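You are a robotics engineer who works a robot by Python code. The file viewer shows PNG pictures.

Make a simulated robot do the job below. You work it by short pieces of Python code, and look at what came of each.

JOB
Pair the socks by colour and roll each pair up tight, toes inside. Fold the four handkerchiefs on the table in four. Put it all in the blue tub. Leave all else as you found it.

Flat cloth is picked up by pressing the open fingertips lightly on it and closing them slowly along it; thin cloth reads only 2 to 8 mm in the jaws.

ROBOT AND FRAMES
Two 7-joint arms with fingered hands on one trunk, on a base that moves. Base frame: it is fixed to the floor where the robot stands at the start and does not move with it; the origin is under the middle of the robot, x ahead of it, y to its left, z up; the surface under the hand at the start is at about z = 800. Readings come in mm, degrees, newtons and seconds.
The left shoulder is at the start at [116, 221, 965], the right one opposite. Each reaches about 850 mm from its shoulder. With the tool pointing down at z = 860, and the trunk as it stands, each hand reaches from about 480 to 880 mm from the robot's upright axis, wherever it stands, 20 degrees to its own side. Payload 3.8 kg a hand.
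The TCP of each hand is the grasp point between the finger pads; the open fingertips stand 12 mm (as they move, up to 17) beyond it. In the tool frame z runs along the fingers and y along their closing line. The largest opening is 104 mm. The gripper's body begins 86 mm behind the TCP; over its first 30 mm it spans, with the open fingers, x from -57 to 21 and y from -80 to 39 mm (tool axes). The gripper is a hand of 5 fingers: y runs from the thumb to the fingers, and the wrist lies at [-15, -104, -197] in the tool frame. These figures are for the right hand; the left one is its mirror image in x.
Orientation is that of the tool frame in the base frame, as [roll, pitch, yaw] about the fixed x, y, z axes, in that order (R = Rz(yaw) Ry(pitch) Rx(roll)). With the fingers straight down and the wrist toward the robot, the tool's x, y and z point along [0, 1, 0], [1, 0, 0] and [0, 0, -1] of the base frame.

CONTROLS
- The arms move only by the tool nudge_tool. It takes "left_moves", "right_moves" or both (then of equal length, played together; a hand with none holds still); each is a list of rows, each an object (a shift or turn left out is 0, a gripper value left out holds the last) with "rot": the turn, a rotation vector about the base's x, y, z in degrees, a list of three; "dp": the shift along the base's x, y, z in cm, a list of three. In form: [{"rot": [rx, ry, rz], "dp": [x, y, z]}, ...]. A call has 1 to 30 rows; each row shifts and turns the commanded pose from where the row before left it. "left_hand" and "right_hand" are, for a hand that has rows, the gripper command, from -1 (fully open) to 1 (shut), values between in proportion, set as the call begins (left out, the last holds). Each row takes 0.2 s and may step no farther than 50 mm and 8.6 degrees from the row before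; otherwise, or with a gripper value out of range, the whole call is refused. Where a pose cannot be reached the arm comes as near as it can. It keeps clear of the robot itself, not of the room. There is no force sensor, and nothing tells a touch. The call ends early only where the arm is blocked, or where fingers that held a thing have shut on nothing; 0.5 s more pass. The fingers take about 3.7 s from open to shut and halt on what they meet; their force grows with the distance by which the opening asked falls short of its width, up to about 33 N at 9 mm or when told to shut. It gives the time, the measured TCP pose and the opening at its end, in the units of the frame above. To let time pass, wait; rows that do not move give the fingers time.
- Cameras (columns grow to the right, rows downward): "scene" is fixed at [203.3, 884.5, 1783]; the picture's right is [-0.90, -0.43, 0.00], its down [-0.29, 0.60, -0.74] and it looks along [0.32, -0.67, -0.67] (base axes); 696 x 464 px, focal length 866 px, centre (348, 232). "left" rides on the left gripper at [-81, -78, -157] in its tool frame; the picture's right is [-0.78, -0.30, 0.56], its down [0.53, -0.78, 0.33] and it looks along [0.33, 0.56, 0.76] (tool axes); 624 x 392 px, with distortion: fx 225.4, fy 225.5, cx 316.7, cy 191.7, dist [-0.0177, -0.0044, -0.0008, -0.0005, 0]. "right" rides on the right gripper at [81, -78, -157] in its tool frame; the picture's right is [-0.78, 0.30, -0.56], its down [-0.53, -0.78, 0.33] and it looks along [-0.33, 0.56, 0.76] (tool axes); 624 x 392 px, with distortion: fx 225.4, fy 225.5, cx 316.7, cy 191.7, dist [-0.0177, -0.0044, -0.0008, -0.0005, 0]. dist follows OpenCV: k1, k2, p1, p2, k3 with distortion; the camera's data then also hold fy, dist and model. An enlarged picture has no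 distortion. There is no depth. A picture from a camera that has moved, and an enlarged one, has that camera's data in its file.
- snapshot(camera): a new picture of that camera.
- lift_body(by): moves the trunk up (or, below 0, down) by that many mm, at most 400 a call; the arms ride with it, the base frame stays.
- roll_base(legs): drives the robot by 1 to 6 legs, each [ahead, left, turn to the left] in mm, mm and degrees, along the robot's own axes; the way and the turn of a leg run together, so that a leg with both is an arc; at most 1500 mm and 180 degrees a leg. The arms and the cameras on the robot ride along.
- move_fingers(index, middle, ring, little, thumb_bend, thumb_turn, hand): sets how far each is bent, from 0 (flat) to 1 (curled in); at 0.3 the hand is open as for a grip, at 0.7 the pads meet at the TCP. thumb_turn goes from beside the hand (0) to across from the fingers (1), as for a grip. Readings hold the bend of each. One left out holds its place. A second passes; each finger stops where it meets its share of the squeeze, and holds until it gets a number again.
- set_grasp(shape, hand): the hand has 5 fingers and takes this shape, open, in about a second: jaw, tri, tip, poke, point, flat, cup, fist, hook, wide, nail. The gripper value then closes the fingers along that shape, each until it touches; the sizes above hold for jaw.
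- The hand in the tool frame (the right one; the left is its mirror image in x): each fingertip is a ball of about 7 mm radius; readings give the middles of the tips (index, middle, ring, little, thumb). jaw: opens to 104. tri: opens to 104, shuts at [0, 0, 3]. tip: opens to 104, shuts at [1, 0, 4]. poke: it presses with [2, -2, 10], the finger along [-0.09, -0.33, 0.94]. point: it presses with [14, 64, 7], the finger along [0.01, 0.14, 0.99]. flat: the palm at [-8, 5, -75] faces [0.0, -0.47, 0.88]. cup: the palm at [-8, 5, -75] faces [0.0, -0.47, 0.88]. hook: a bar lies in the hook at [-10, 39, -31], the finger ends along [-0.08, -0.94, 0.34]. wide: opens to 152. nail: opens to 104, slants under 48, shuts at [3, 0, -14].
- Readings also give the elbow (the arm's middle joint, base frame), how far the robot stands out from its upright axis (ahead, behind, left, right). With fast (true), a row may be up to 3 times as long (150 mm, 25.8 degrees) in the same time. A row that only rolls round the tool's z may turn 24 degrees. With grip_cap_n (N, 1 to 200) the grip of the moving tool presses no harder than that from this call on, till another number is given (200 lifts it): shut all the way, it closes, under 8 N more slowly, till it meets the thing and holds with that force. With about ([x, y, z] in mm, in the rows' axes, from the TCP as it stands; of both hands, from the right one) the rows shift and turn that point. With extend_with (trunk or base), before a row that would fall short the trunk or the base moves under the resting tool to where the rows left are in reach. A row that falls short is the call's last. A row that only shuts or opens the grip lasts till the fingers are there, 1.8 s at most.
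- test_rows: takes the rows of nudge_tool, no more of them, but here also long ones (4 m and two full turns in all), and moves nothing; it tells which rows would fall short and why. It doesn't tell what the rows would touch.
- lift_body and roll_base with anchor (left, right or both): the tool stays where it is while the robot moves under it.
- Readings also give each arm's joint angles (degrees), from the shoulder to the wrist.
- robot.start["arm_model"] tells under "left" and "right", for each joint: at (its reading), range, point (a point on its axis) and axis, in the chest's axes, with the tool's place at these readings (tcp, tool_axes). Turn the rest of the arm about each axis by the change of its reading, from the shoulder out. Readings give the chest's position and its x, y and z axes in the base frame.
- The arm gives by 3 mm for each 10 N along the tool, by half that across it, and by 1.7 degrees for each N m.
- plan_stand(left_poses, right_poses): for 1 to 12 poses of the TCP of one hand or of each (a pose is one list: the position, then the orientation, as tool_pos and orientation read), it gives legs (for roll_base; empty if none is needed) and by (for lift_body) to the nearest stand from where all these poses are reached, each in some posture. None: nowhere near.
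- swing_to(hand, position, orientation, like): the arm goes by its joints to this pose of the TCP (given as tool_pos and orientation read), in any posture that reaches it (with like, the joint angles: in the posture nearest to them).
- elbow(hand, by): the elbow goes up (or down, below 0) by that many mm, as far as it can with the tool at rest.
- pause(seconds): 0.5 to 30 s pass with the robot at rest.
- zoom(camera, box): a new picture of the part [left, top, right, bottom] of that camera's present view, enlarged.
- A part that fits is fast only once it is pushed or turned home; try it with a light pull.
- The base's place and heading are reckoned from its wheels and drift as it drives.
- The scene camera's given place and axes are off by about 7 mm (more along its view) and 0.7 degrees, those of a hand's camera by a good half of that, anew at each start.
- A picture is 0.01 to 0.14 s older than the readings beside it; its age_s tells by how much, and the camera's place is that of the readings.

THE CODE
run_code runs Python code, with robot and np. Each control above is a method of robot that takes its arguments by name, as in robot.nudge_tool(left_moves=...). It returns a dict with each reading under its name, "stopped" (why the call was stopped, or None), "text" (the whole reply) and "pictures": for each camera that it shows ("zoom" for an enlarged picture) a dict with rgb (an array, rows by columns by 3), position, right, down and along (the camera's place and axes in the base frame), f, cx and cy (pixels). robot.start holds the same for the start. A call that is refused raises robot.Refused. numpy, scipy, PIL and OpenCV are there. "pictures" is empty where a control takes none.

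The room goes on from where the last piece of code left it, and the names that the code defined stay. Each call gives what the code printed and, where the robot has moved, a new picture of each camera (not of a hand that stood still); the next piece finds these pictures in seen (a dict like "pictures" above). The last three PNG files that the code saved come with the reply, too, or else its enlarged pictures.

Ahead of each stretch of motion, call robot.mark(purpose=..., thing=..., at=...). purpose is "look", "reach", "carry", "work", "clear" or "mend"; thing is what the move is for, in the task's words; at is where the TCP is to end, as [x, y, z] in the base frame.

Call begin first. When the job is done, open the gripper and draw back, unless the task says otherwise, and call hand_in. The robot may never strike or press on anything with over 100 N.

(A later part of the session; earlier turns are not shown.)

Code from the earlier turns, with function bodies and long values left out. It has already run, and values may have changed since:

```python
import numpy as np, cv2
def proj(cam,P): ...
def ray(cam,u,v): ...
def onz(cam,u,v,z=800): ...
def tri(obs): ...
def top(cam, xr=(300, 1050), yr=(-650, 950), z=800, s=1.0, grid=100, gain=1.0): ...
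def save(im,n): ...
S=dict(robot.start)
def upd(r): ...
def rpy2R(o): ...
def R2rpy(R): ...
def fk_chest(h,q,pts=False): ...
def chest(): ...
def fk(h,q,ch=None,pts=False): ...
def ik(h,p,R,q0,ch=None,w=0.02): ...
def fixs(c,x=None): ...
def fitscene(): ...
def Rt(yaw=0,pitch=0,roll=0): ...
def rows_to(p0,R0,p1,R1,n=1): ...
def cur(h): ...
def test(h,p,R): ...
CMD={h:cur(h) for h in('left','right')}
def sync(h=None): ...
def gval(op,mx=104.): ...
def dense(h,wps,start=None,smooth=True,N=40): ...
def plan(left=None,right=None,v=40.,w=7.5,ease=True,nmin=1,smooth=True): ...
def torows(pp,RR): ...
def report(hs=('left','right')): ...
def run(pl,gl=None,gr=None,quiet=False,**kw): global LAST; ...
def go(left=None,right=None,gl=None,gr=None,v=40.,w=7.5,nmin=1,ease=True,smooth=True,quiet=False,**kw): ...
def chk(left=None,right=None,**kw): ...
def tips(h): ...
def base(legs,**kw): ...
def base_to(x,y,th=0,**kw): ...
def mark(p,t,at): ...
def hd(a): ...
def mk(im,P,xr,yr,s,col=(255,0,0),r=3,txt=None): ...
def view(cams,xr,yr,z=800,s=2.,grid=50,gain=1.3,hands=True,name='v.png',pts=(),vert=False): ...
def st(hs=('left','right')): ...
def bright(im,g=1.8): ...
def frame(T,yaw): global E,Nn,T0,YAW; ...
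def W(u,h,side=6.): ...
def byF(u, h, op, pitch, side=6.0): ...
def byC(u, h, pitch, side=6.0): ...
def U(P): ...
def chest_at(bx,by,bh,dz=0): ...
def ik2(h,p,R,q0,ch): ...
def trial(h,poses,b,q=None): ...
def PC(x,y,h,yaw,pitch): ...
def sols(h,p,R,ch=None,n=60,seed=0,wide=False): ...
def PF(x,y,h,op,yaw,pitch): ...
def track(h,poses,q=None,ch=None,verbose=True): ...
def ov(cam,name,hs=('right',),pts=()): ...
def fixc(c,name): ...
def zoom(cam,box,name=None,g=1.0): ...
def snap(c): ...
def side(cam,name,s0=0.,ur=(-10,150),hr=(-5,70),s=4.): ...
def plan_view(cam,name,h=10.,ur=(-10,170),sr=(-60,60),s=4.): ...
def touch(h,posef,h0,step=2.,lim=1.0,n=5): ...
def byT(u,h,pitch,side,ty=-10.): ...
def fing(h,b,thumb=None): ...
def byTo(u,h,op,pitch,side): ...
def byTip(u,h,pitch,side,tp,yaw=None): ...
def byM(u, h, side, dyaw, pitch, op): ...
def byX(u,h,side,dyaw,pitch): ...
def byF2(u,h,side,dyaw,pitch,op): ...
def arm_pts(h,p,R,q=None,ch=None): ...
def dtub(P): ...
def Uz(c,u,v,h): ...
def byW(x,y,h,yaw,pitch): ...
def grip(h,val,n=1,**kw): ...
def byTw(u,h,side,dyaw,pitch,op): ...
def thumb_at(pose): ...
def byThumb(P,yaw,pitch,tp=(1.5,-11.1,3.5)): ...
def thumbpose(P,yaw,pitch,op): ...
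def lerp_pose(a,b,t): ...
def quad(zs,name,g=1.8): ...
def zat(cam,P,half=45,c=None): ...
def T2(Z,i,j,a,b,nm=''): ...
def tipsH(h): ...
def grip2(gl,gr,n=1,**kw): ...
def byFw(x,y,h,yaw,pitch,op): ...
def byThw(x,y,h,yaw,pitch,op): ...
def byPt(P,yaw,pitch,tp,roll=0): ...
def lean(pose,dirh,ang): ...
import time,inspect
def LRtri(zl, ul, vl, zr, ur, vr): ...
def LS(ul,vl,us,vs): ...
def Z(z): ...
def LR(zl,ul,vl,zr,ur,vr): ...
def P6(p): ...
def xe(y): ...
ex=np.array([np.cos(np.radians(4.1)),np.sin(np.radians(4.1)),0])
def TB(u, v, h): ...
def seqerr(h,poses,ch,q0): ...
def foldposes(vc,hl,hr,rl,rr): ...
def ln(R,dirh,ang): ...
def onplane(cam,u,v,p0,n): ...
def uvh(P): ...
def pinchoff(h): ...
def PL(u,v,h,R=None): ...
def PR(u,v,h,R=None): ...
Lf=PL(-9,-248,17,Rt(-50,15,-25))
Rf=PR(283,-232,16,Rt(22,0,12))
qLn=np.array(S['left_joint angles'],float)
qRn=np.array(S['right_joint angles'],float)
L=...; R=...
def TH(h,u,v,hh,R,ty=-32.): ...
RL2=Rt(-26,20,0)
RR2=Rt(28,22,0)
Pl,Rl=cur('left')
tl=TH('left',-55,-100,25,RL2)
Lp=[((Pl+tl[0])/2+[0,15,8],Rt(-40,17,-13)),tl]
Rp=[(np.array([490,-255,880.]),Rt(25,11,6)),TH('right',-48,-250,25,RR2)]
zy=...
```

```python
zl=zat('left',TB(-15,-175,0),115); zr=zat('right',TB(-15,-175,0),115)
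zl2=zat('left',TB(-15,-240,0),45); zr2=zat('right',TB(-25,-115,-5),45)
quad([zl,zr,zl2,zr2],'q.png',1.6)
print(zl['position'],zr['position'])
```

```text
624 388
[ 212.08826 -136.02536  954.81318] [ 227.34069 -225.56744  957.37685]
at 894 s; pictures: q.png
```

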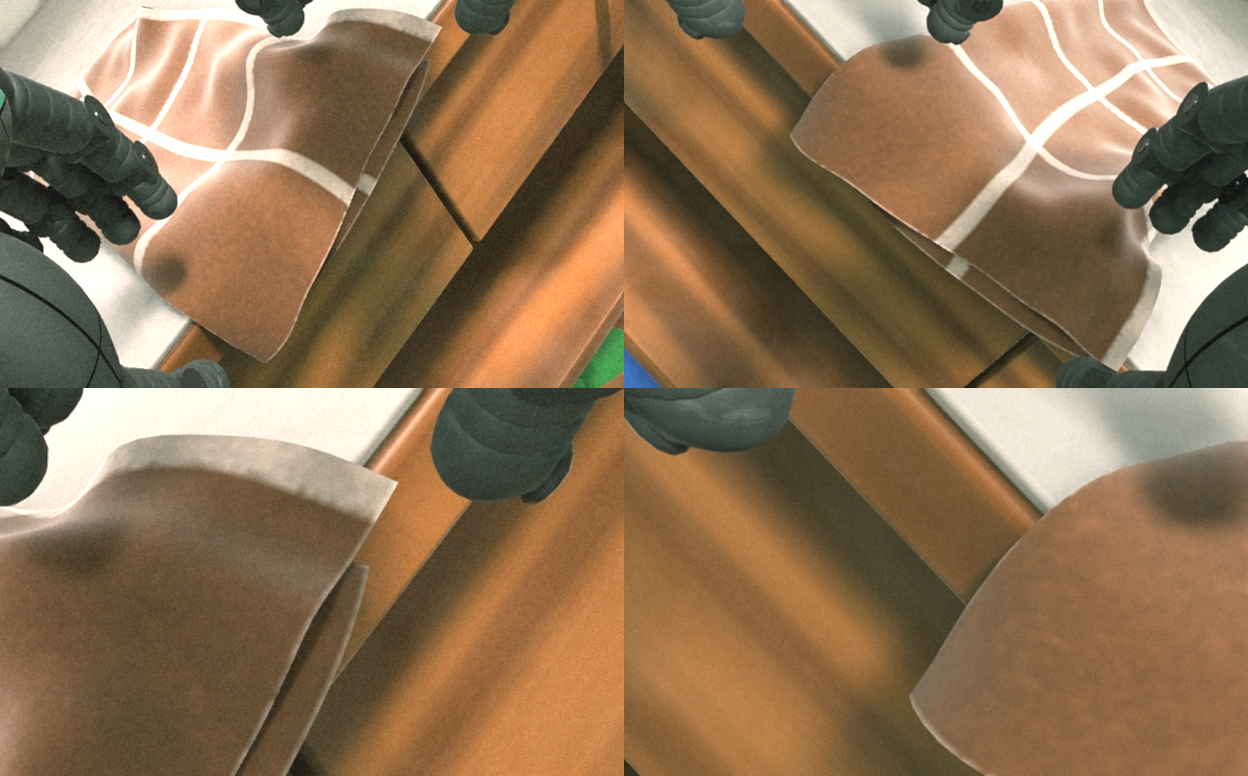

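```python
def t2(a,b): 
    r=tri([a,b]); r2=LRtri(*a,*b); return uvh(r[0]),np.round(r[1][0],1),uvh(r2[0]),np.round(r2[1][0],1)
print('loop',t2((zl,266,361),(zr,167,136)))
print('top stripe',t2((zl,351,198),(zr,319,246)))
print('bot stripe',t2((zl,372,188),(zr,329,272)))
print('top corner',t2((zl,440,27),(zr,489,375)))
print('cross',t2((zl,229,156),(zr,412,143)))
print('rimL',[uvh(onz(zy[0],u,v,797)) for u,v in [(290,177),(234,258)]],[uvh(onz(zl2,u,v-388,797)) for u,v in [(366,467),(420,392)]])
print('rimL outer',[uvh(onz(zy[0],u,v,797)) for u,v in [(300,183),(245,262)]],[uvh(onz(zl2,u,v-388,797)) for u,v in [(375,473),(432,395)]])
print('rimR',[uvh(onz(zr2,u-624,v-388,797)) for u,v in [(1045,514),(922,390)]],[uvh(onz(zy[1],1076-624,288,797))])
print('rimR outer',[uvh(onz(zr2,u-624,v-388,797)) for u,v in [(1035,524),(908,392)]],[uvh(onz(zy[1],1068-624,298,797))])
print('right thumb in left cam',proj(zl2,tips('right')[4]),'left thumb in right cam',proj(zr2,tips('left')[4]))
for nm,(u,v) in dict(topc=(398,483),botc=(367,566),e1=(330,590),e2=(330,685)).items(): print(nm,[uvh(onz(zl2,u,v-388,z)) for z in (790,797,805)])
for nm,(u,v) in dict(a=(470,175),b=(500,110),c=(416,246),d=(350,215)).items(): print(nm,[uvh(onz(zy[0],u,v,z)) for z in (780,790,800)])
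```

```text
loop (array([ -17.6, -114.7,  -34.8]), np.float64(0.6), array([ -11.3, -115.4,  -44.9]), np.float64(0.5))
top stripe (array([ -12.9, -187.7,  -20.7]), np.float64(0.3), array([  -6.6, -191.6,  -30. ]), np.float64(0.5))
bot stripe (array([ -12.9, -197.5,  -26.8]), np.float64(0.5), array([  -6.4, -201.9,  -36.5]), np.float64(0.7))
top corner (array([  -6.9, -268.3,   -7.4]), np.float64(0.5), array([  -0.4, -275.7,  -16. ]), np.float64(0.7))
cross (array([  48.7, -177.6,   -1.1]), np.float64(1.9), array([  59.5, -181.7,  -11.2]), np.float64(2.2))
rimL [array([  -5.1, -108.8,    0. ]), array([ -7. , -86.6,   0. ])] [array([  -8.1, -264.5,    0. ]), array([  -7.3, -280.8,    0. ])]
rimL outer [array([  -9. , -109.4,    0. ]), array([-10.7, -87.9,   0. ])] [array([ -10.6, -263.3,    0. ]), array([ -10. , -280.1,    0. ])]
rimR [array([  -6.1, -111. ,    0. ]), array([ -7.3, -85.2,   0. ])] [array([  -3. , -267.5,    0. ])]
rimR outer [array([  -9. , -112.2,    0. ]), array([ -9.7, -85.2,   0. ])] [array([  -7.1, -267. ,    0. ])]
right thumb in left cam [481.19894306  30.3661624 ] left thumb in right cam [107.03533315  -4.7918746 ]
topc [array([  -8.8, -267.7,   -7. ]), array([ -16.1, -261.6,    0. ]), array([ -24.6, -254.5,    8. ])]
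botc [array([ -14.7, -250.5,   -7. ]), array([ -21.8, -245.1,    0. ]), array([ -30. , -238.9,    8. ])]
e1 [array([ -11.4, -245. ,   -7. ]), array([ -18.7, -239.8,    0. ]), array([ -27. , -233.9,    8. ])]
e2 [array([ -23.9, -227.6,   -7. ]), array([ -30.6, -223.2,    0. ]), array([ -38.3, -218.1,    8. ])]
a [array([ -32.6, -134.9,  -17. ]), array([ -41.1, -134.2,   -7. ]), array([ -49.7, -133.5,    3. ])]
b [array([ -28.2, -150.9,  -17. ]), array([ -37. , -149.3,   -7. ]), array([ -45.8, -147.7,    3. ])]
c [array([ -32.5, -115.2,  -17. ]), array([ -41. , -115.7,   -7. ]), array([ -49.6, -116.1,    3. ])]
d [array([ -11. , -110.5,  -17. ]), array([ -20.8, -111.2,   -7. ]), array([ -30.6, -111.9,    3. ])]
at 894 s; pictures: none, as the robot has not moved
```

```python
for h in ('left','right'):
    r=robot.move_fingers(hand=h,index=0.24,middle=0.24,ring=0.24,little=0.24,thumb_bend=0.62); upd(r)
def tt(h):
    P,R=cur(h); return (tips(h)-P)@R
print(np.round(tt('left')),np.round(tt('right')))
def TH(h,u,v,hh,R):
    return (TB(u,v,hh)-R@tt(h)[4],R)
RL2=Rt(-20,40,0); RR2=Rt(24,40,0)
Lp=[TH('left',-50,-126,-30,RL2)]; Rp=[TH('right',-48,-228,-24,RR2)]
if chk(Lp,Rp):
    go(left=Lp,right=Rp,v=20,w=6)
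    yl=zat('left',TB(-20,-175,-10),100); yr=zat('right',TB(-20,-175,-10),100)
    yl2=zat('left',TB(-25,-130,-15),40); yr2=zat('right',TB(-25,-225,-10),40)
    quad([yl,yr,yl2,yr2],'q.png',1.8)
```

```text
[[ -7.  63.   1.]
 [ 11.  69.   2.]
 [ 28.  68.  -3.]
 [ 45.  59. -21.]
 [ -2. -18.   3.]] [[  7.  56.   1.]
 [-11.  61.   3.]
 [-28.  59.  -2.]
 [-43.  56. -19.]
 [  3. -19.   3.]]
4 rows: every row is in reach
left fingertips at the last pose, as now bent (base frame): [[400.0, -155.0, 822.0], [411.0, -140.0, 824.0], [413.0, -123.0, 828.0], [402.0, -101.0, 836.0], [344.0, -130.0, 768.0]]
right fingertips at the last pose, as now bent (base frame): [[403.0, -205.0, 822.0], [416.0, -219.0, 825.0], [417.0, -237.0, 828.0], [411.0, -256.0, 839.0], [354.0, -232.0, 774.0]]
left: tcp [ 356.2 -132.2  781.2] err [-0.5 -0.5  0.4] rot [-0.1 -0.1  0. ] open 68.6 elbow [-60. 191. 847.] q [ -9  30 -37 133 -43 -34  54]
right: tcp [ 365.4 -228.9  787.7] err [-1.  -0.3  0.3] rot [ 0.1  0.  -0.2] open 70.6 elbow [ 108. -629.  977.] q [ 52  63 -93 135 -45 -54  99]
624 388
at 898 s; pictures: scene, right, left, q.png
```

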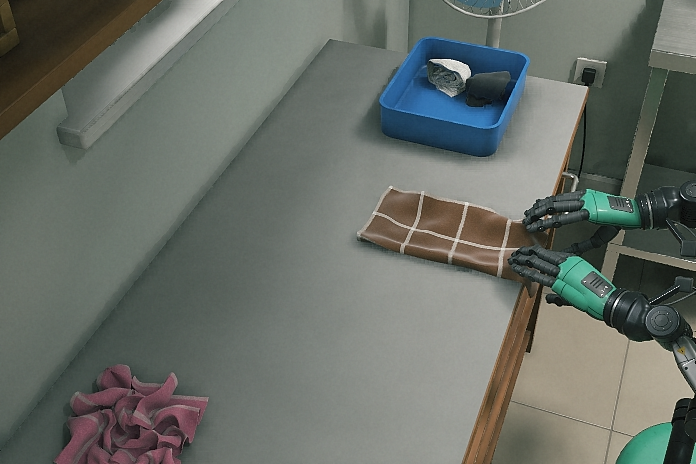

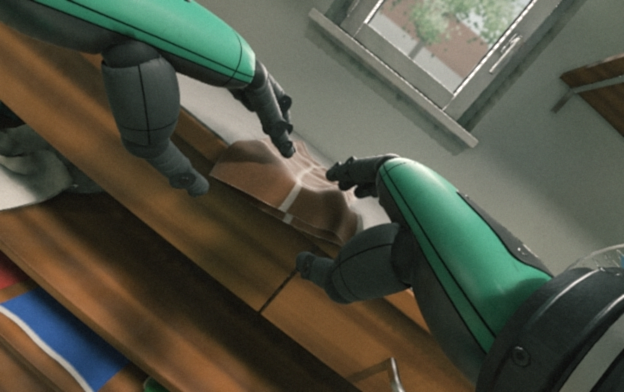

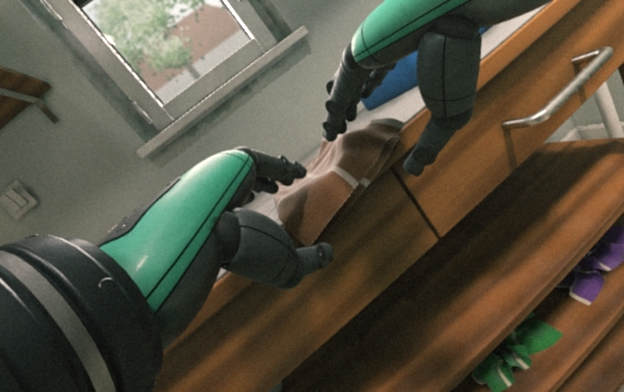

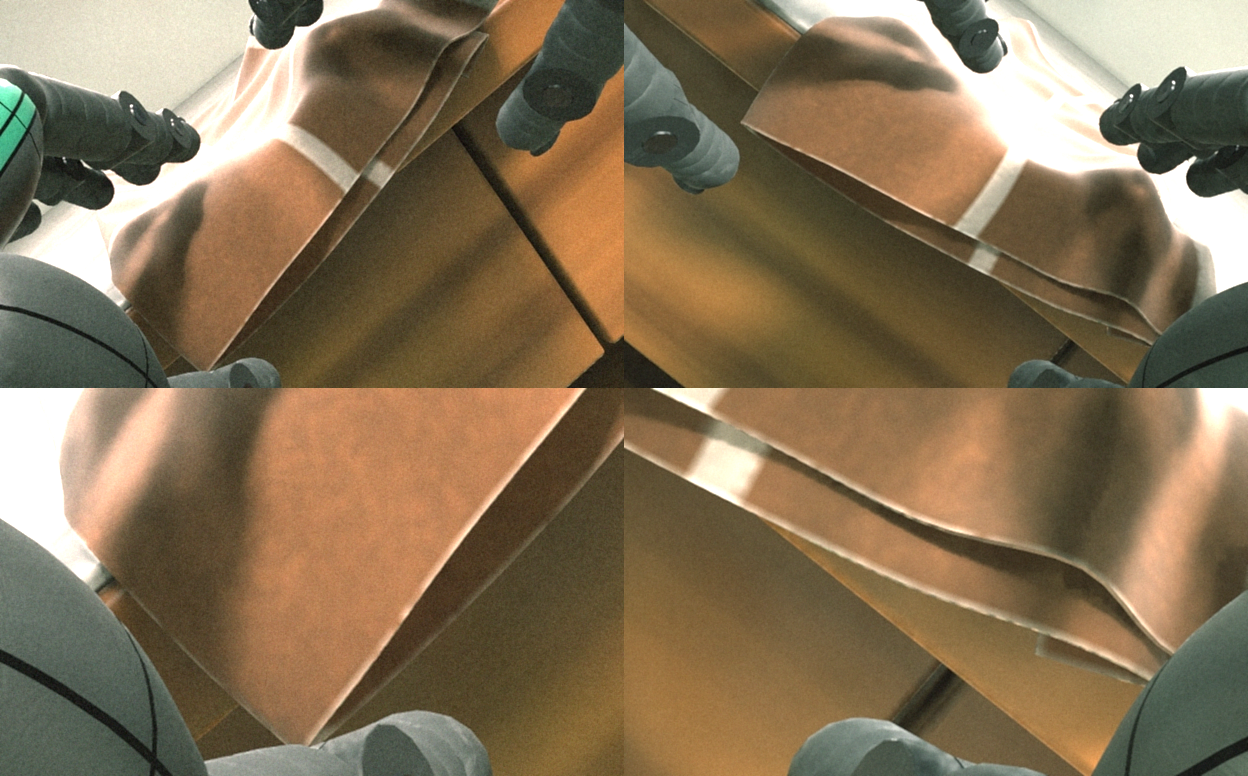

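```python
def t3(*o):
    r=tri(list(o)); return uvh(r[0]),np.round(r[1][0],1)
print('L loop',t3((zl,266,361),(yl2,310,745-388)))
print('L top stripe',t3((zl,351,198),(yl,351,186)),'bot',t3((zl,372,188),(yl,385,179)))
print('L botc',t3((zl,429,63),(yl,488,36)))
print('L cross',t3((zl,229,156),(yl,280,130)))
print('R loop',t3((zr,167,136),(yr,118,124)))
print('R top stripe',t3((zr,319,246),(yr,342,232)),'bot',t3((zr,329,272),(yr,355,270)))
print('L gap top',t3((zl,403,138),(yl,456,126)),'gap bottom',t3((zl,474,243),(yl,612,343)))
# wood lower edge on plane u=-9
for nm,z,pts in [('L',yl,[(400,170),(456,126),(530,60)]),('R',yr2,[(765-624,515-388),(940-624,660-388),(1080-624,772-388)]),('Rbot',yr2,[(720-624,490-388),(880-624,572-388),(1040-624,632-388),(1140-624,682-388)]),('Rtop',yr2,[(745-624,435-388),(905-624,517-388),(1085-624,568-388)]),('Lbot',yl2,[(310,745-388),(400,665-388),(520,545-388),(620,440-388)]),('Ltop',yl2,[(400,620-388),(480,515-388),(585,390-388)])]:
    for uu in ((-9,) if nm in 'LR' else (-20,-28)):
        print(nm,uu,[uvh(onplane(z,u,v,TB(uu,-170,0),ex)) for u,v in pts])
```

```text
L loop (array([ -19.4, -115.6,  -31.6]), np.float64(0.9))
L top stripe (array([ -17.4, -186.6,  -16.5]), np.float64(0.4)) bot (array([ -18.2, -196.1,  -21.8]), np.float64(0.7))
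L botc (array([ -13.4, -251.8,   -9.4]), np.float64(1.1))
L cross (array([  44.4, -184.6,   -0.8]), np.float64(7.5))
R loop (array([ -20.5, -115.4,  -32.2]), np.float64(0.8))
R top stripe (array([ -17.6, -188.1,  -14.9]), np.float64(0.4)) bot (array([ -16. , -197.8,  -22.5]), np.float64(0.1))
L gap top (array([ -10.9, -225.9,  -26.6]), np.float64(2.3)) gap bottom (array([  12.9, -238.5, -149. ]), np.float64(1.7))
L -9 [array([  -9. , -205.1,  -26. ]), array([  -9. , -229.2,  -27.1]), array([  -9. , -263. ,  -26.4])]
R -9 [array([  -9. , -204.6,  -23.8]), array([  -9. , -233.2,  -24.1]), array([  -9. , -255.9,  -23.9])]
Rbot -20 [array([ -20. , -198.3,  -20.1]), array([ -20. , -219.2,  -15.4]), array([ -20. , -238.2,   -8.5]), array([ -20. , -250.9,   -5.5])]
Rbot -28 [array([ -28. , -198.4,  -16.6]), array([ -28. , -218.4,  -12. ]), array([ -28. , -236.6,   -5.4]), array([ -28. , -248.8,   -2.5])]
Rtop -20 [array([ -20. , -196.5,  -12.7]), array([ -20. , -217.2,   -8. ]), array([ -20. , -237.1,    1.2])]
Rtop -28 [array([ -28. , -196.7,   -9.4]), array([ -28. , -216.5,   -4.9]), array([ -28. , -235.6,    3.8])]
Lbot -20 [array([ -20. , -116.6,  -31.3]), array([ -20. , -131.1,  -31. ]), array([ -20. , -151.6,  -29.4]), array([ -20. , -169.2,  -27.5])]
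Lbot -28 [array([ -28. , -117.6,  -27.9]), array([ -28. , -131.4,  -27.7]), array([ -28. , -151.1,  -26.1]), array([ -28. , -168. ,  -24.3])]
Ltop -20 [array([ -20. , -134.6,  -26.6]), array([ -20. , -150.1,  -23.1]), array([ -20. , -169.6,  -19.6])]
Ltop -28 [array([ -28. , -134.8,  -23.5]), array([ -28. , -149.7,  -20.1]), array([ -28. , -168.4,  -16.8])]
at 898 s; pictures: none, as the robot has not moved
```

```python
r=robot.move_fingers(hand='left',index=0.14,middle=0.14,ring=0.14,little=0.14); upd(r)
RL3=Rt(-18,48,0)
pts=[(-33,-42),(-13,-45),(-15,-38),(-19,-31),(-21,-22),(-21,-8),(-19,3),(-15,10)]
Lp=[TH('left',u,-133,hh,RL3) for u,hh in pts]
print(chk(Lp[:2]))
if chk(Lp):
    go(left=Lp[:2],v=10,w=4,quiet=True)
    ya=zat('right',TB(-20,-130,-25),40); yb=zat('left',TB(-20,-130,-25),40)
    print(uvh(tips('left')[4]),uvh(tips('left')[0]))
    quad([ya,yb,zat('scene',TB(-20,-130,-25),40),zat('right',TB(-20,-150,-15),90)],'q.png',1.8)
```

```text
2 rows: every row is in reach
left fingertips at the last pose, as now bent (base frame): [[434.0, -157.0, 830.0], [448.0, -142.0, 834.0], [447.0, -122.0, 837.0], [431.0, -98.0, 833.0], [382.0, -134.0, 753.0]]
True
5 rows: every row is in reach
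left fingertips at the last pose, as now bent (base frame): [[432.0, -158.0, 885.0], [446.0, -142.0, 889.0], [445.0, -122.0, 892.0], [429.0, -99.0, 888.0], [380.0, -134.0, 808.0]]
[ -12.4 -133.5  -39.3] [  36.9 -160.2   30.5]
624 388
at 901 s; pictures: scene, left, q.png
```

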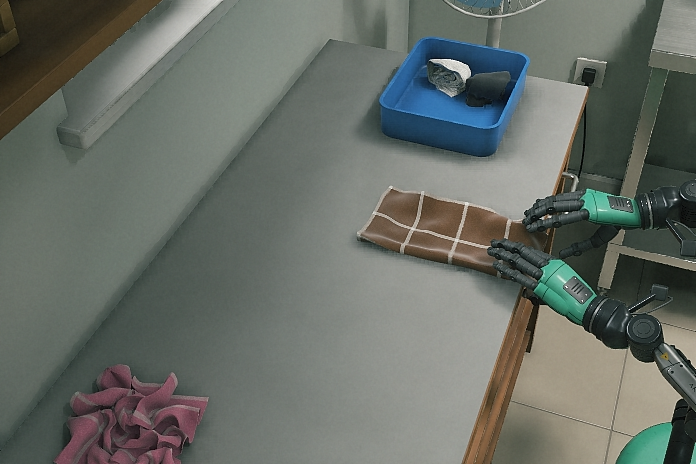

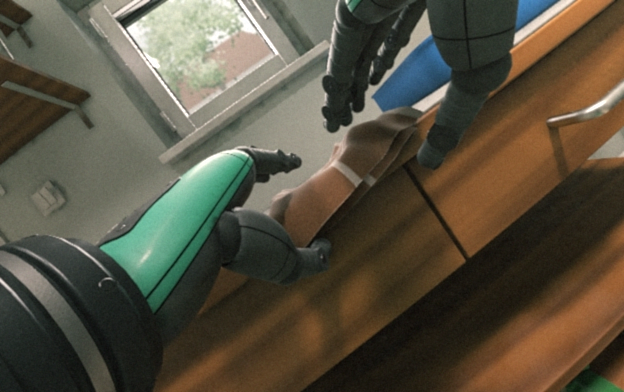

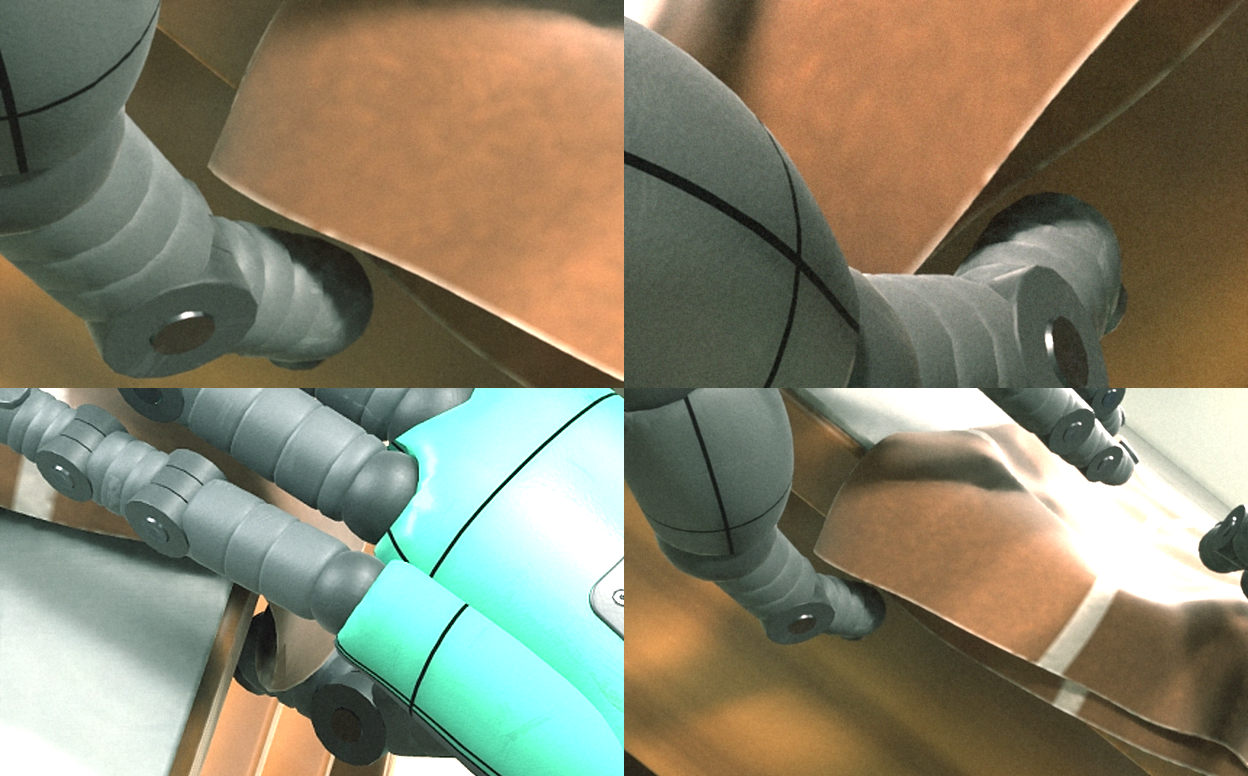

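```python
report(['left','right']); print(S['stopped']); print(S['text'][:600]); print(np.round(tt('left')))
print(CMD['left'][0], Lp[1][0])
```

```text
left: tcp [ 392.2 -135.7  769. ] err [-0.7 -0.6  0.6] rot [0.2 0.2 0.1] open 74.9 elbow [-72. 143. 831.] q [-10  20 -32 123 -61 -21  65]
right: tcp [ 365.5 -228.9  788. ] err [-0.9 -0.3  0.6] rot [ 0.  -0.  -0.2] open 70.6 elbow [ 108. -629.  977.] q [ 52  63 -93 135 -45 -54  99]
None
time_s: 0.0
left_tool_pos: [504.7, 286.2, 1022.1]
left_orientation: [-179.6, 0.1, 89.9]
left_opening: 103.7
left_shape: jaw
left_bend: [0.3, 0.3, 0.3, 0.3, 0.3, 0.97]
left_fingertips: [[-6.3, 57.6, 3.0], [11.2, 59.2, 4.9], [28.4, 60.3, 0.1], [43.5, 57.3, -19.0], [0.2, -58.3, 0.8]]
left_joint angles: [141.4, 72.5, -76.0, 113.3, 91.0, -97.3, 40.5]
left_elbow: [213.0, 491.1, 1027.1]
right_tool_pos: [596.0, -183.9, 1024.9]
right_orientation: [-179.8, 0.1, 90.0]
right_opening: 103.7
right_shape: jaw
right_bend: [0.3, 0.3, 0.3, 0.3, 0.3, 0.97]
right_fingertips: [[6.0, 58.0, 3.0], [-10.1, 58.7, 3.5],
[[ -8.  74.  -5.]
 [ 11.  86.  -4.]
 [ 30.  81. -10.]
 [ 48.  65. -24.]
 [ -2. -15.   0.]]
[ 392.92647523 -135.13110074  768.36488979] [ 392.92647523 -135.13110074  768.36488979]
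at 901 s; pictures: none, as the robot has not moved
```

```python
mark('work','lift the overhanging end of the brown handkerchief',list(Lp[-1][0]))
go(left=Lp[2:],v=9,w=4)
print(uvh(tips('left')[4]),np.round(tt('left')[4]))
quad([zat('right',TB(-15,-130,10),45),zat('left',TB(-15,-130,10),45),zat('scene',TB(-15,-130,10),50),zat('right',TB(-20,-190,0),90)],'q.png',1.8)
```

```text
left: tcp [ 390.3 -136.1  823.7] err [-0.6 -0.8  0.3] rot [0.2 0.2 0.1] open 75.4 elbow [-47. 170. 834.] q [ -6  26 -36 132 -47 -32  55]
[ -14.3 -133.8   15.4] [ -2. -15.   0.]
624 388
at 903 s; pictures: scene, left, q.png
```

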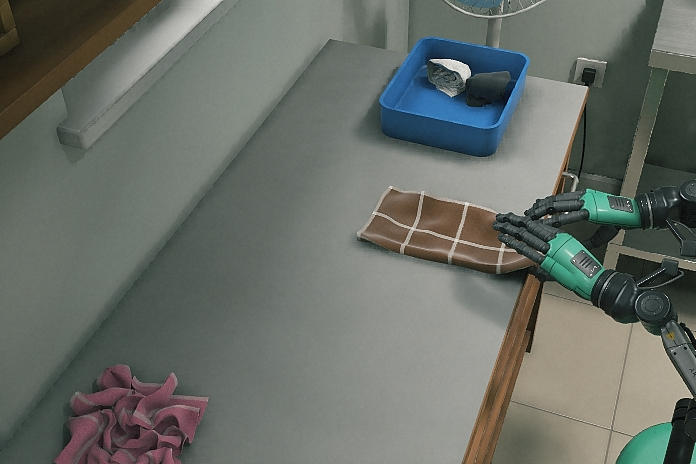

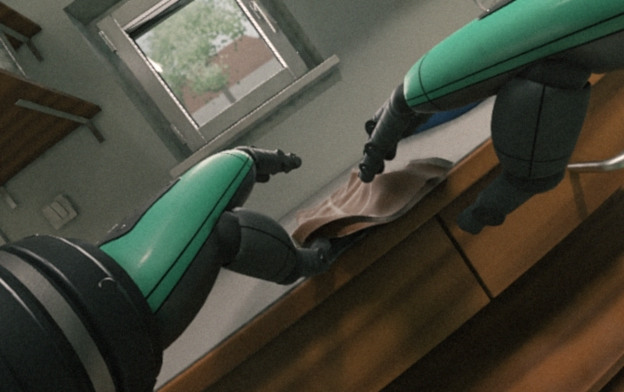

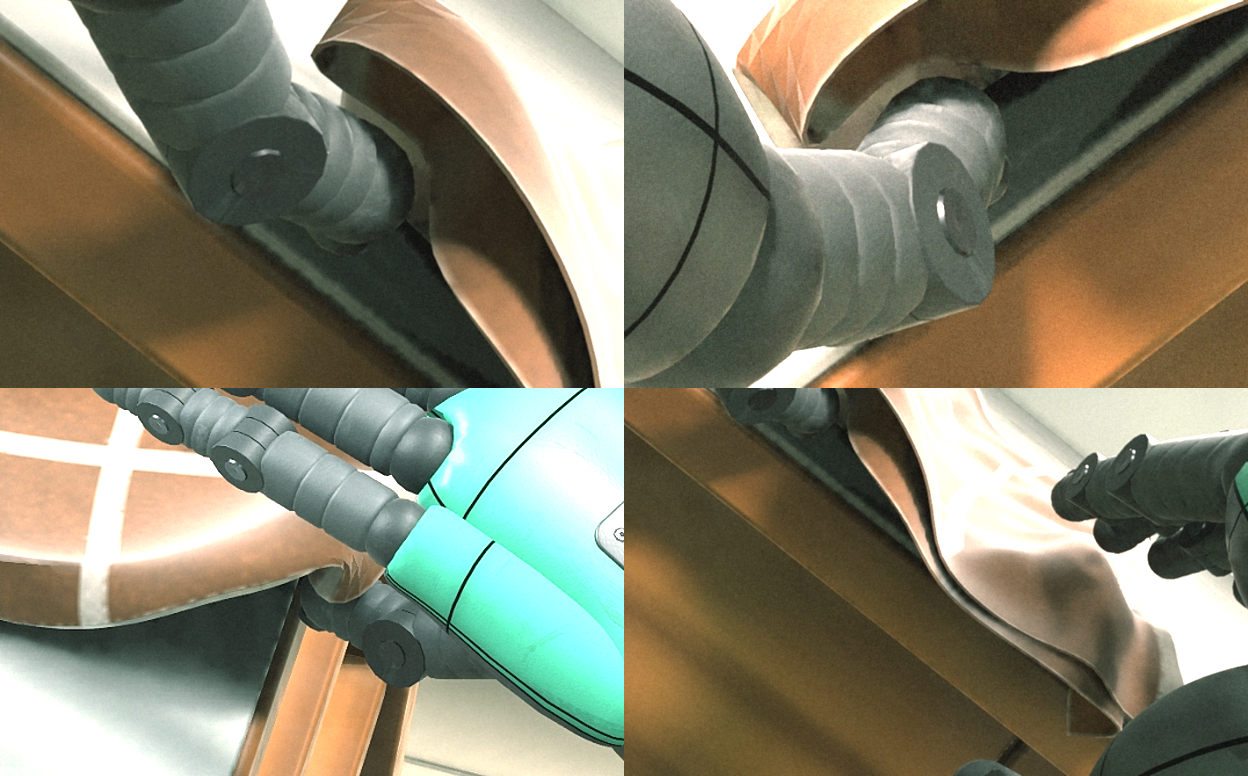

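```python
r=robot.move_fingers(hand='left',index=0.76,middle=0.76,ring=0.45,little=0.45,thumb_bend=0.72); upd(r)
print(S['left_bend'],np.round(tt('left')))
time.sleep(1.0)
r=robot.pause(seconds=0.5); upd(r); print(S['left_bend'],np.round(tt('left')),S['left_opening'])
quad([zat('right',TB(-10,-135,25),45),zat('left',TB(-10,-135,25),45),zat('scene',TB(-10,-135,20),50),zat('right',TB(-20,-190,0),90)],'q.png',1.8)
```

```text
[0.4, 0.34, 0.34, 0.34, 0.73, 1.0] [[ -9.  43.   7.]
 [ 13.  51.   7.]
 [ 28.  54.   2.]
 [ 46.  54. -17.]
 [ -4.  -2.   0.]]
[0.55, 0.49, 0.4, 0.44, 0.74, 1.0] [[ -8.  23.   7.]
 [ 12.  32.   8.]
 [ 28.  46.   2.]
 [ 42.  43. -12.]
 [ -3.  -3.   1.]] 11.5
624 388
at 906 s; pictures: scene, left, q.png
```

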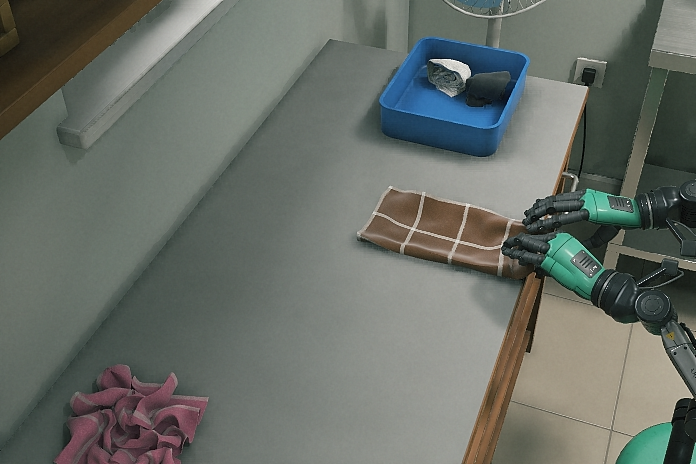

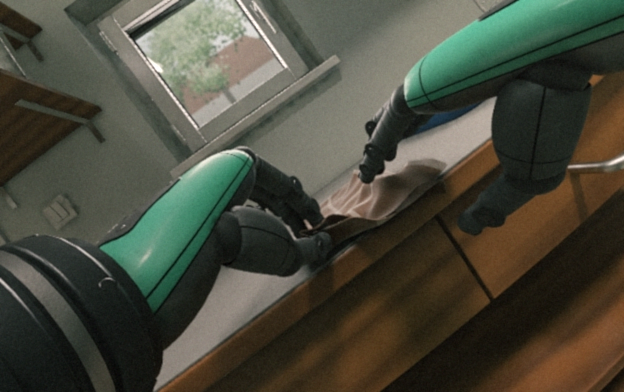

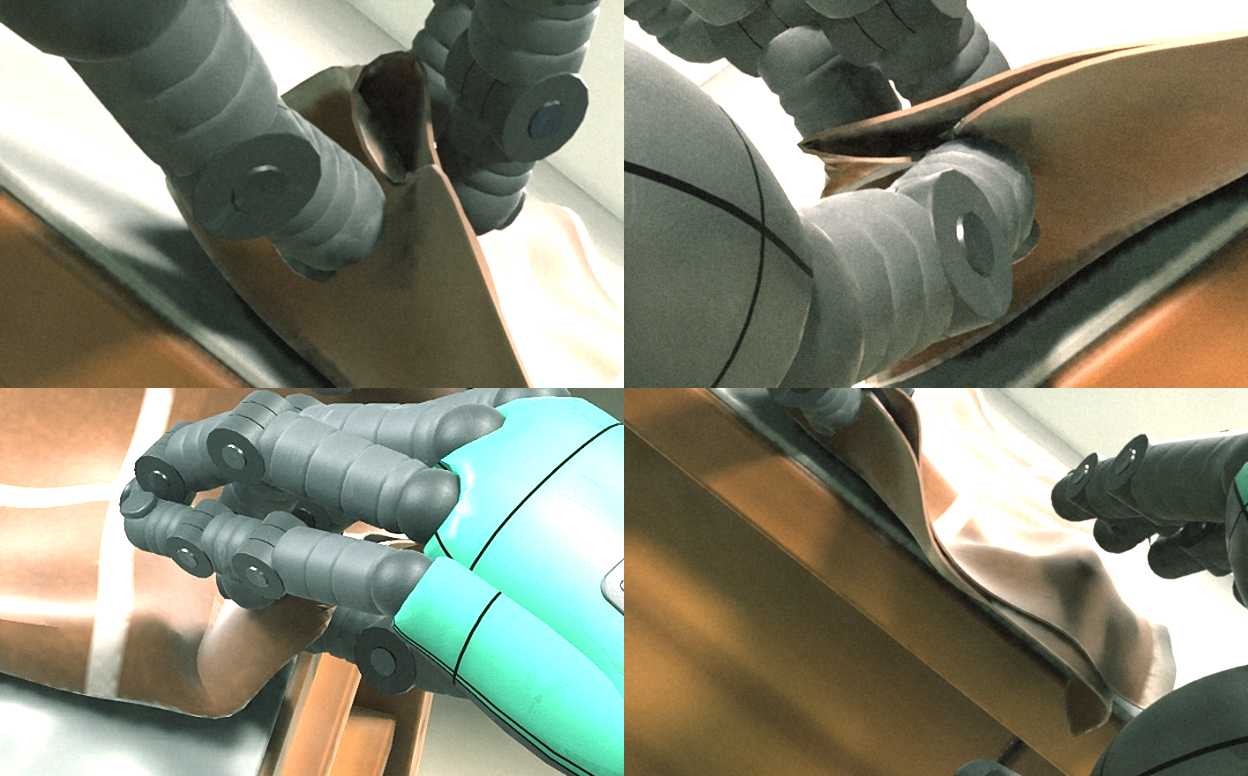

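```python
r=robot.pause(seconds=0.5); upd(r); print(S['left_bend'],np.round(tt('left')),S['left_opening'])
ya=zat('right',TB(-10,-135,25),45); yb=zat('left',TB(-10,-135,25),35); yc=zat('left',TB(-10,-215,0),55); yd=zat('right',TB(-15,-215,0),55)
quad([ya,yb,yc,yd],'q.png',1.8)
```

```text
[0.72, 0.74, 0.45, 0.45, 0.68, 1.0] [[ -7.   3.   1.]
 [  9.   0.  -4.]
 [ 28.  40.  -1.]
 [ 42.  43. -12.]
 [ -4. -12.   4.]] 0.6
624 388
at 907 s; pictures: scene, q.png
```

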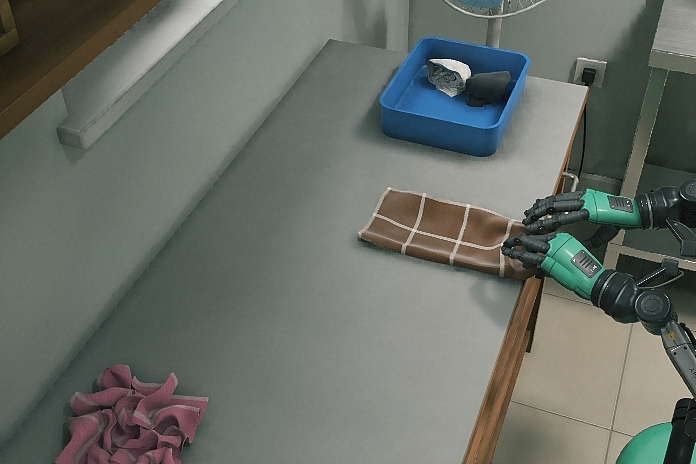

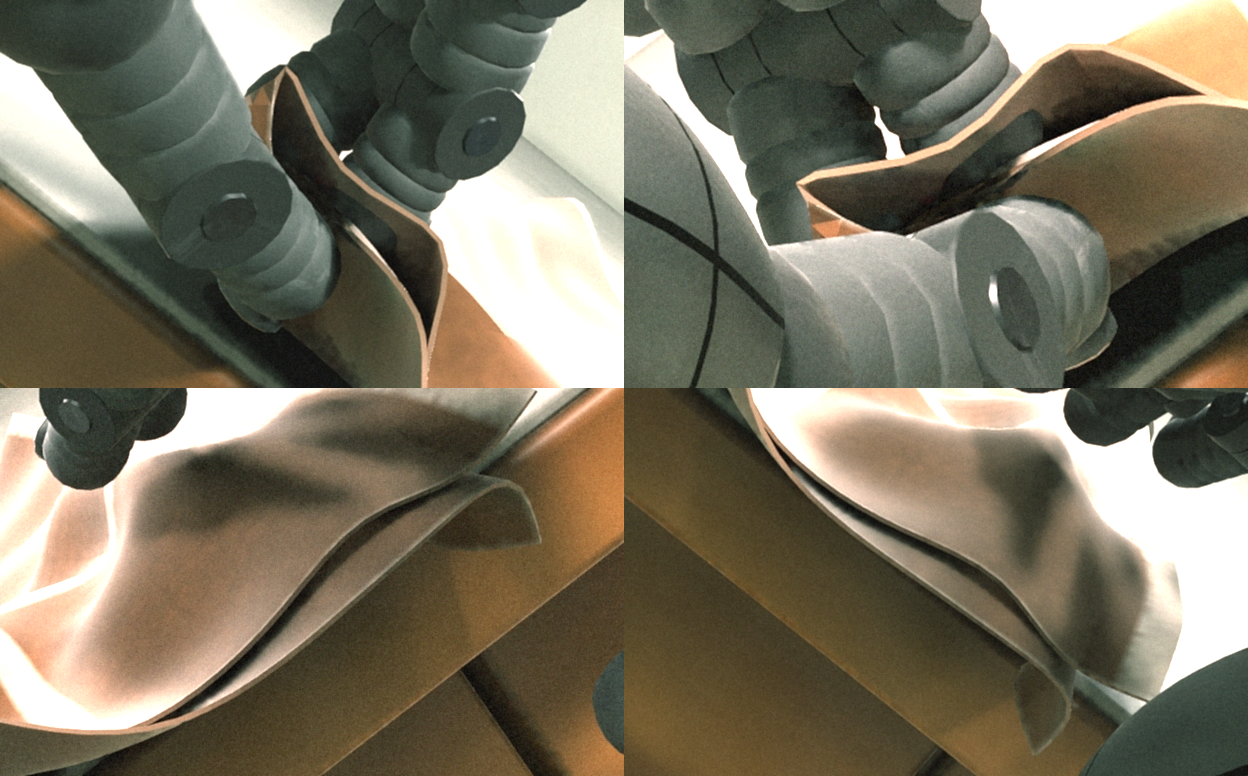

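```python
def bias(P,cam,k=0): return P
print('tipcurl',t3((yc,541,541-388),(yd,1033-624,754-388)))
print('top corner',t3((yc,536,393-388),(yd,1160-624,703-388)))
print('top bend',t3((yc,368,520-388),(yd,1000-624,585-388)))
print('bot bend',t3((yc,520,488-388),(yd,1074-624,700-388)))
print('check (bias) earlier pair',t3((yl,385,179),(yr,355,270)),t3((yl,351,186),(yr,342,232)))
for uu in (-14,-20,-26):
    print(uu,'R',[uvh(onplane(yd,u-624,v-388,TB(uu,-170,0),ex)) for u,v in [(800,490),(900,560),(1000,635),(1050,675)]])
    print(uu,'L',[uvh(onplane(yc,u,v-388,TB(uu,-170,0),ex)) for u,v in [(170,730),(280,655),(400,565),(480,490)]])
print(uvh(tips('left')[4]),uvh(tips('right')[4]),uvh(tips('right')[0]),np.round(tt('right')))
```

```text
tipcurl (array([ -16.9, -244.7,  -12.4]), np.float64(1.0))
top corner (array([ -24.2, -252.3,    9.6]), np.float64(1.7))
top bend (array([ -25.1, -221.5,    9.3]), np.float64(0.8))
bot bend (array([ -27. , -241.2,    1.7]), np.float64(2.1))
check (bias) earlier pair (array([ -14.3, -197.9,  -23.1]), np.float64(0.1)) (array([ -14.1, -187.6,  -16.9]), np.float64(0.6))
-14 R [array([ -14. , -187.6,   -2.3]), array([ -14. , -207.7,   -0.7]), array([-1.400e+01, -2.283e+02,  1.000e-01]), array([-1.400e+01, -2.389e+02,  2.000e-01])]
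-14 L [array([ -14. , -183.7,   -2.7]), array([ -14. , -203.6,   -3.9]), array([ -14. , -226.2,   -4.2]), array([ -14. , -242.7,   -2.6])]
-20 R [array([ -20. , -188. ,   -0.2]), array([ -20. , -207.5,    1.3]), array([ -20. , -227.5,    2.1]), array([ -20. , -237.7,    2.2])]
-20 L [array([ -20. , -182.5,   -0.2]), array([ -20. , -201.8,   -1.4]), array([ -20. , -223.7,   -1.7]), array([-2.000e+01, -2.396e+02, -1.000e-01])]
-26 R [array([ -26. , -188.3,    1.8]), array([ -26. , -207.2,    3.3]), array([ -26. , -226.6,    4.1]), array([ -26. , -236.6,    4.2])]
-26 L [array([ -26. , -181.4,    2.3]), array([ -26. , -200. ,    1.2]), array([ -26. , -221.1,    0.9]), array([ -26. , -236.5,    2.4])]
[ -11.1 -137.6   15.2] [ -48.9 -228.1  -23.4] [   9.4 -203.5   34.8] [[  6.  67.  -1.]
 [-11.  69.   2.]
 [-28.  68.  -3.]
 [-45.  61. -22.]
 [  3. -19.   3.]]
at 907 s; pictures: none, as the robot has not moved
```

```python
oL=pinchoff('left')
RR3=Rt(24,42,0)
Lp=[PL(-8,-138,40,Rt(-20,44,0)),PL(-6,-138,58,Rt(-22,40,0))]
Rp=[TH('right',-30,-220,-18,RR3),TH('right',-20,-220,-9,RR3)]
if chk(Lp,Rp):
    go(left=Lp,right=Rp,v=12,w=4)
    ya=zat('right',TB(-15,-215,10),45); yb=zat('left',TB(-15,-215,10),45); yc=zat('scene',TB(30,-190,10),110); yd=zat('right',TB(-15,-185,20),90)
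    quad([ya,yb,yc,yd],'q.png',1.8)
```

```text
2 rows: every row is in reach
left fingertips at the last pose, as now bent (base frame): [[393.0, -141.0, 862.0], [393.0, -125.0, 864.0], [431.0, -120.0, 887.0], [431.0, -105.0, 897.0], [385.0, -136.0, 850.0]]
right fingertips at the last pose, as now bent (base frame): [[435.0, -193.0, 850.0], [445.0, -208.0, 849.0], [449.0, -225.0, 852.0], [439.0, -248.0, 861.0], [381.0, -222.0, 789.0]]
left: tcp [ 392.3 -134.7  860.4] err [-0.7 -0.4  0.6] rot [ 0.1  0.1 -0.2] open 0.6 elbow [ 15. 206. 847.] q [  7  34 -38 140 -20 -47  43]
right: tcp [ 392.5 -219.3  803.9] err [-0.8 -0.4  1. ] rot [ 0.1 -0.1 -0.2] open 70.6 elbow [ 124. -622.  977.] q [ 55  60 -92 133 -42 -53  99]
624 388
at 908 s; pictures: scene, right, left, q.png
```

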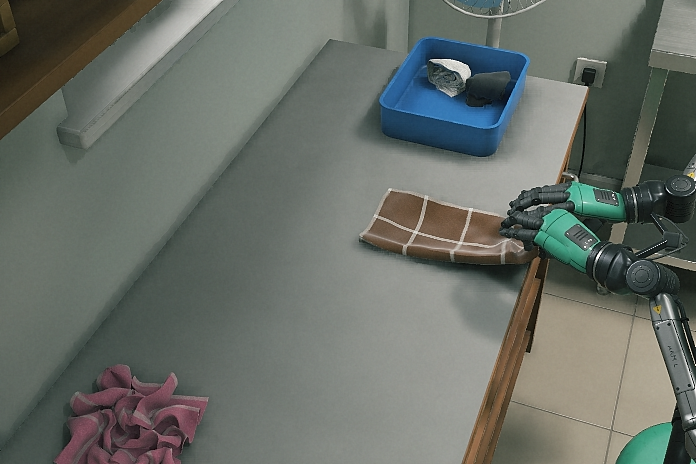

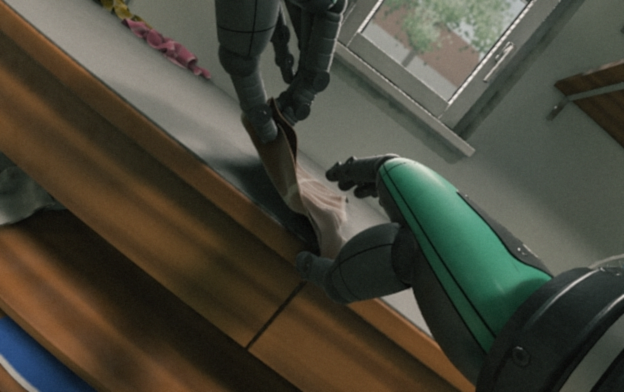

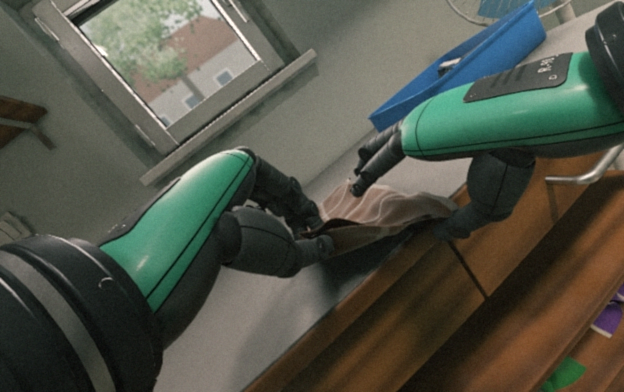

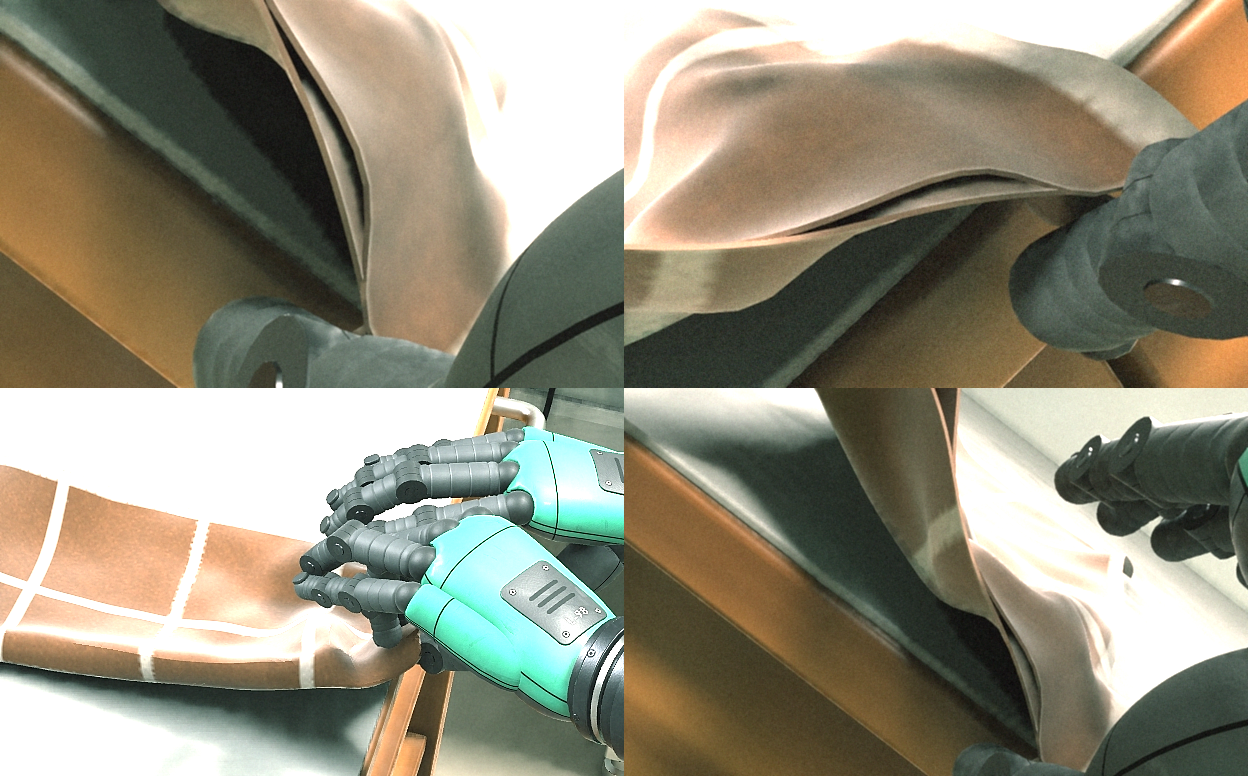

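```python
print('top bend',t3((ya,366,175),(yb,985-624,170)))
print('merge',t3((ya,366,275),(yb,1065-624,189)))
print('corner',t3((ya,370,330),(yb,1112-624,192)))
print('merge2',t3((ya,272,15),(yb,790-624,236)))
for uu in (-14,-22,-30):
    print(uu,'R',[uvh(onplane(ya,u,v,TB(uu,-170,0),ex)) for u,v in [(285,70),(325,150),(348,230),(362,310)]])
    print(uu,'L',[uvh(onplane(yb,u-624,v,TB(uu,-170,0),ex)) for u,v in [(850,228),(950,203),(1050,190)]])
print(uvh(tips('right')[4]),proj(yb,tips('right')[4]),proj(ya,tips('right')[4]))
```

```text
top bend (array([ -31.9, -214.8,   21.2]), np.float64(1.2))
merge (array([ -32.6, -221.6,   12.4]), np.float64(1.4))
corner (array([ -33.5, -225.7,    8.2]), np.float64(1.2))
merge2 (array([ -18.4, -196. ,   24.2]), np.float64(1.9))
-14 R [array([ -14. , -202.8,   19.9]), array([ -14. , -212.5,   15.1]), array([ -14. , -220.8,    9. ]), array([ -14. , -228.4,    2.1])]
-14 L [array([ -14. , -203.3,   14.7]), array([ -14. , -216.4,    7.2]), array([ -14. , -228.9,   -1.9])]
-22 R [array([ -22. , -202.4,   22.4]), array([ -22. , -211.7,   17.9]), array([ -22. , -219.6,   12.1]), array([ -22. , -226.8,    5.4])]
-22 L [array([ -22. , -200.2,   20.2]), array([ -22. , -212.7,   13. ]), array([ -22. , -224.6,    4.3])]
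-30 R [array([ -30. , -201.9,   25. ]), array([ -30. , -210.8,   20.7]), array([ -30. , -218.3,   15.1]), array([ -30. , -225.2,    8.8])]
-30 L [array([ -30. , -197.2,   25.6]), array([ -30. , -209. ,   18.8]), array([ -30. , -220.4,   10.6])]
[ -20.8 -220.3   -8. ] [442.35845253 278.55035201] [250.64181216 352.62918305]
at 908 s; pictures: none, as the robot has not moved
```

```python
Rp=[TH('right',-20,-221,4,RR3),TH('right',-15,-222,13,RR3)]
go(right=Rp,v=10)
r=robot.move_fingers(hand='right',index=0.76,middle=0.76,ring=0.45,little=0.45,thumb_bend=0.71); upd(r)
r=robot.pause(seconds=1.6); upd(r); print(S['right_bend'],np.round(tt('right')),S['right_opening'])
ya=zat('right',TB(-10,-220,20),40); yb=zat('left',TB(-10,-220,20),45); yc=zat('scene',TB(30,-190,10),110); yd=zat('left',TB(-10,-185,30),90)
quad([ya,yb,yc,yd],'q.png',1.8)
```

```text
right: tcp [ 397.2 -220.8  825.7] err [-1.2 -0.3  0.8] rot [ 0.2  0.1 -0.2] open 70.6 elbow [ 125. -626.  985.] q [ 57  61 -90 135 -37 -53  96]
[0.72, 0.71, 0.45, 0.45, 0.69, 1.0] [[  6.   6.   1.]
 [-11.   8.  -2.]
 [-28.  39.  -0.]
 [-43.  42. -12.]
 [  1.  -9.   3.]] 0.2
624 388
at 913 s; pictures: scene, right, q.png
```

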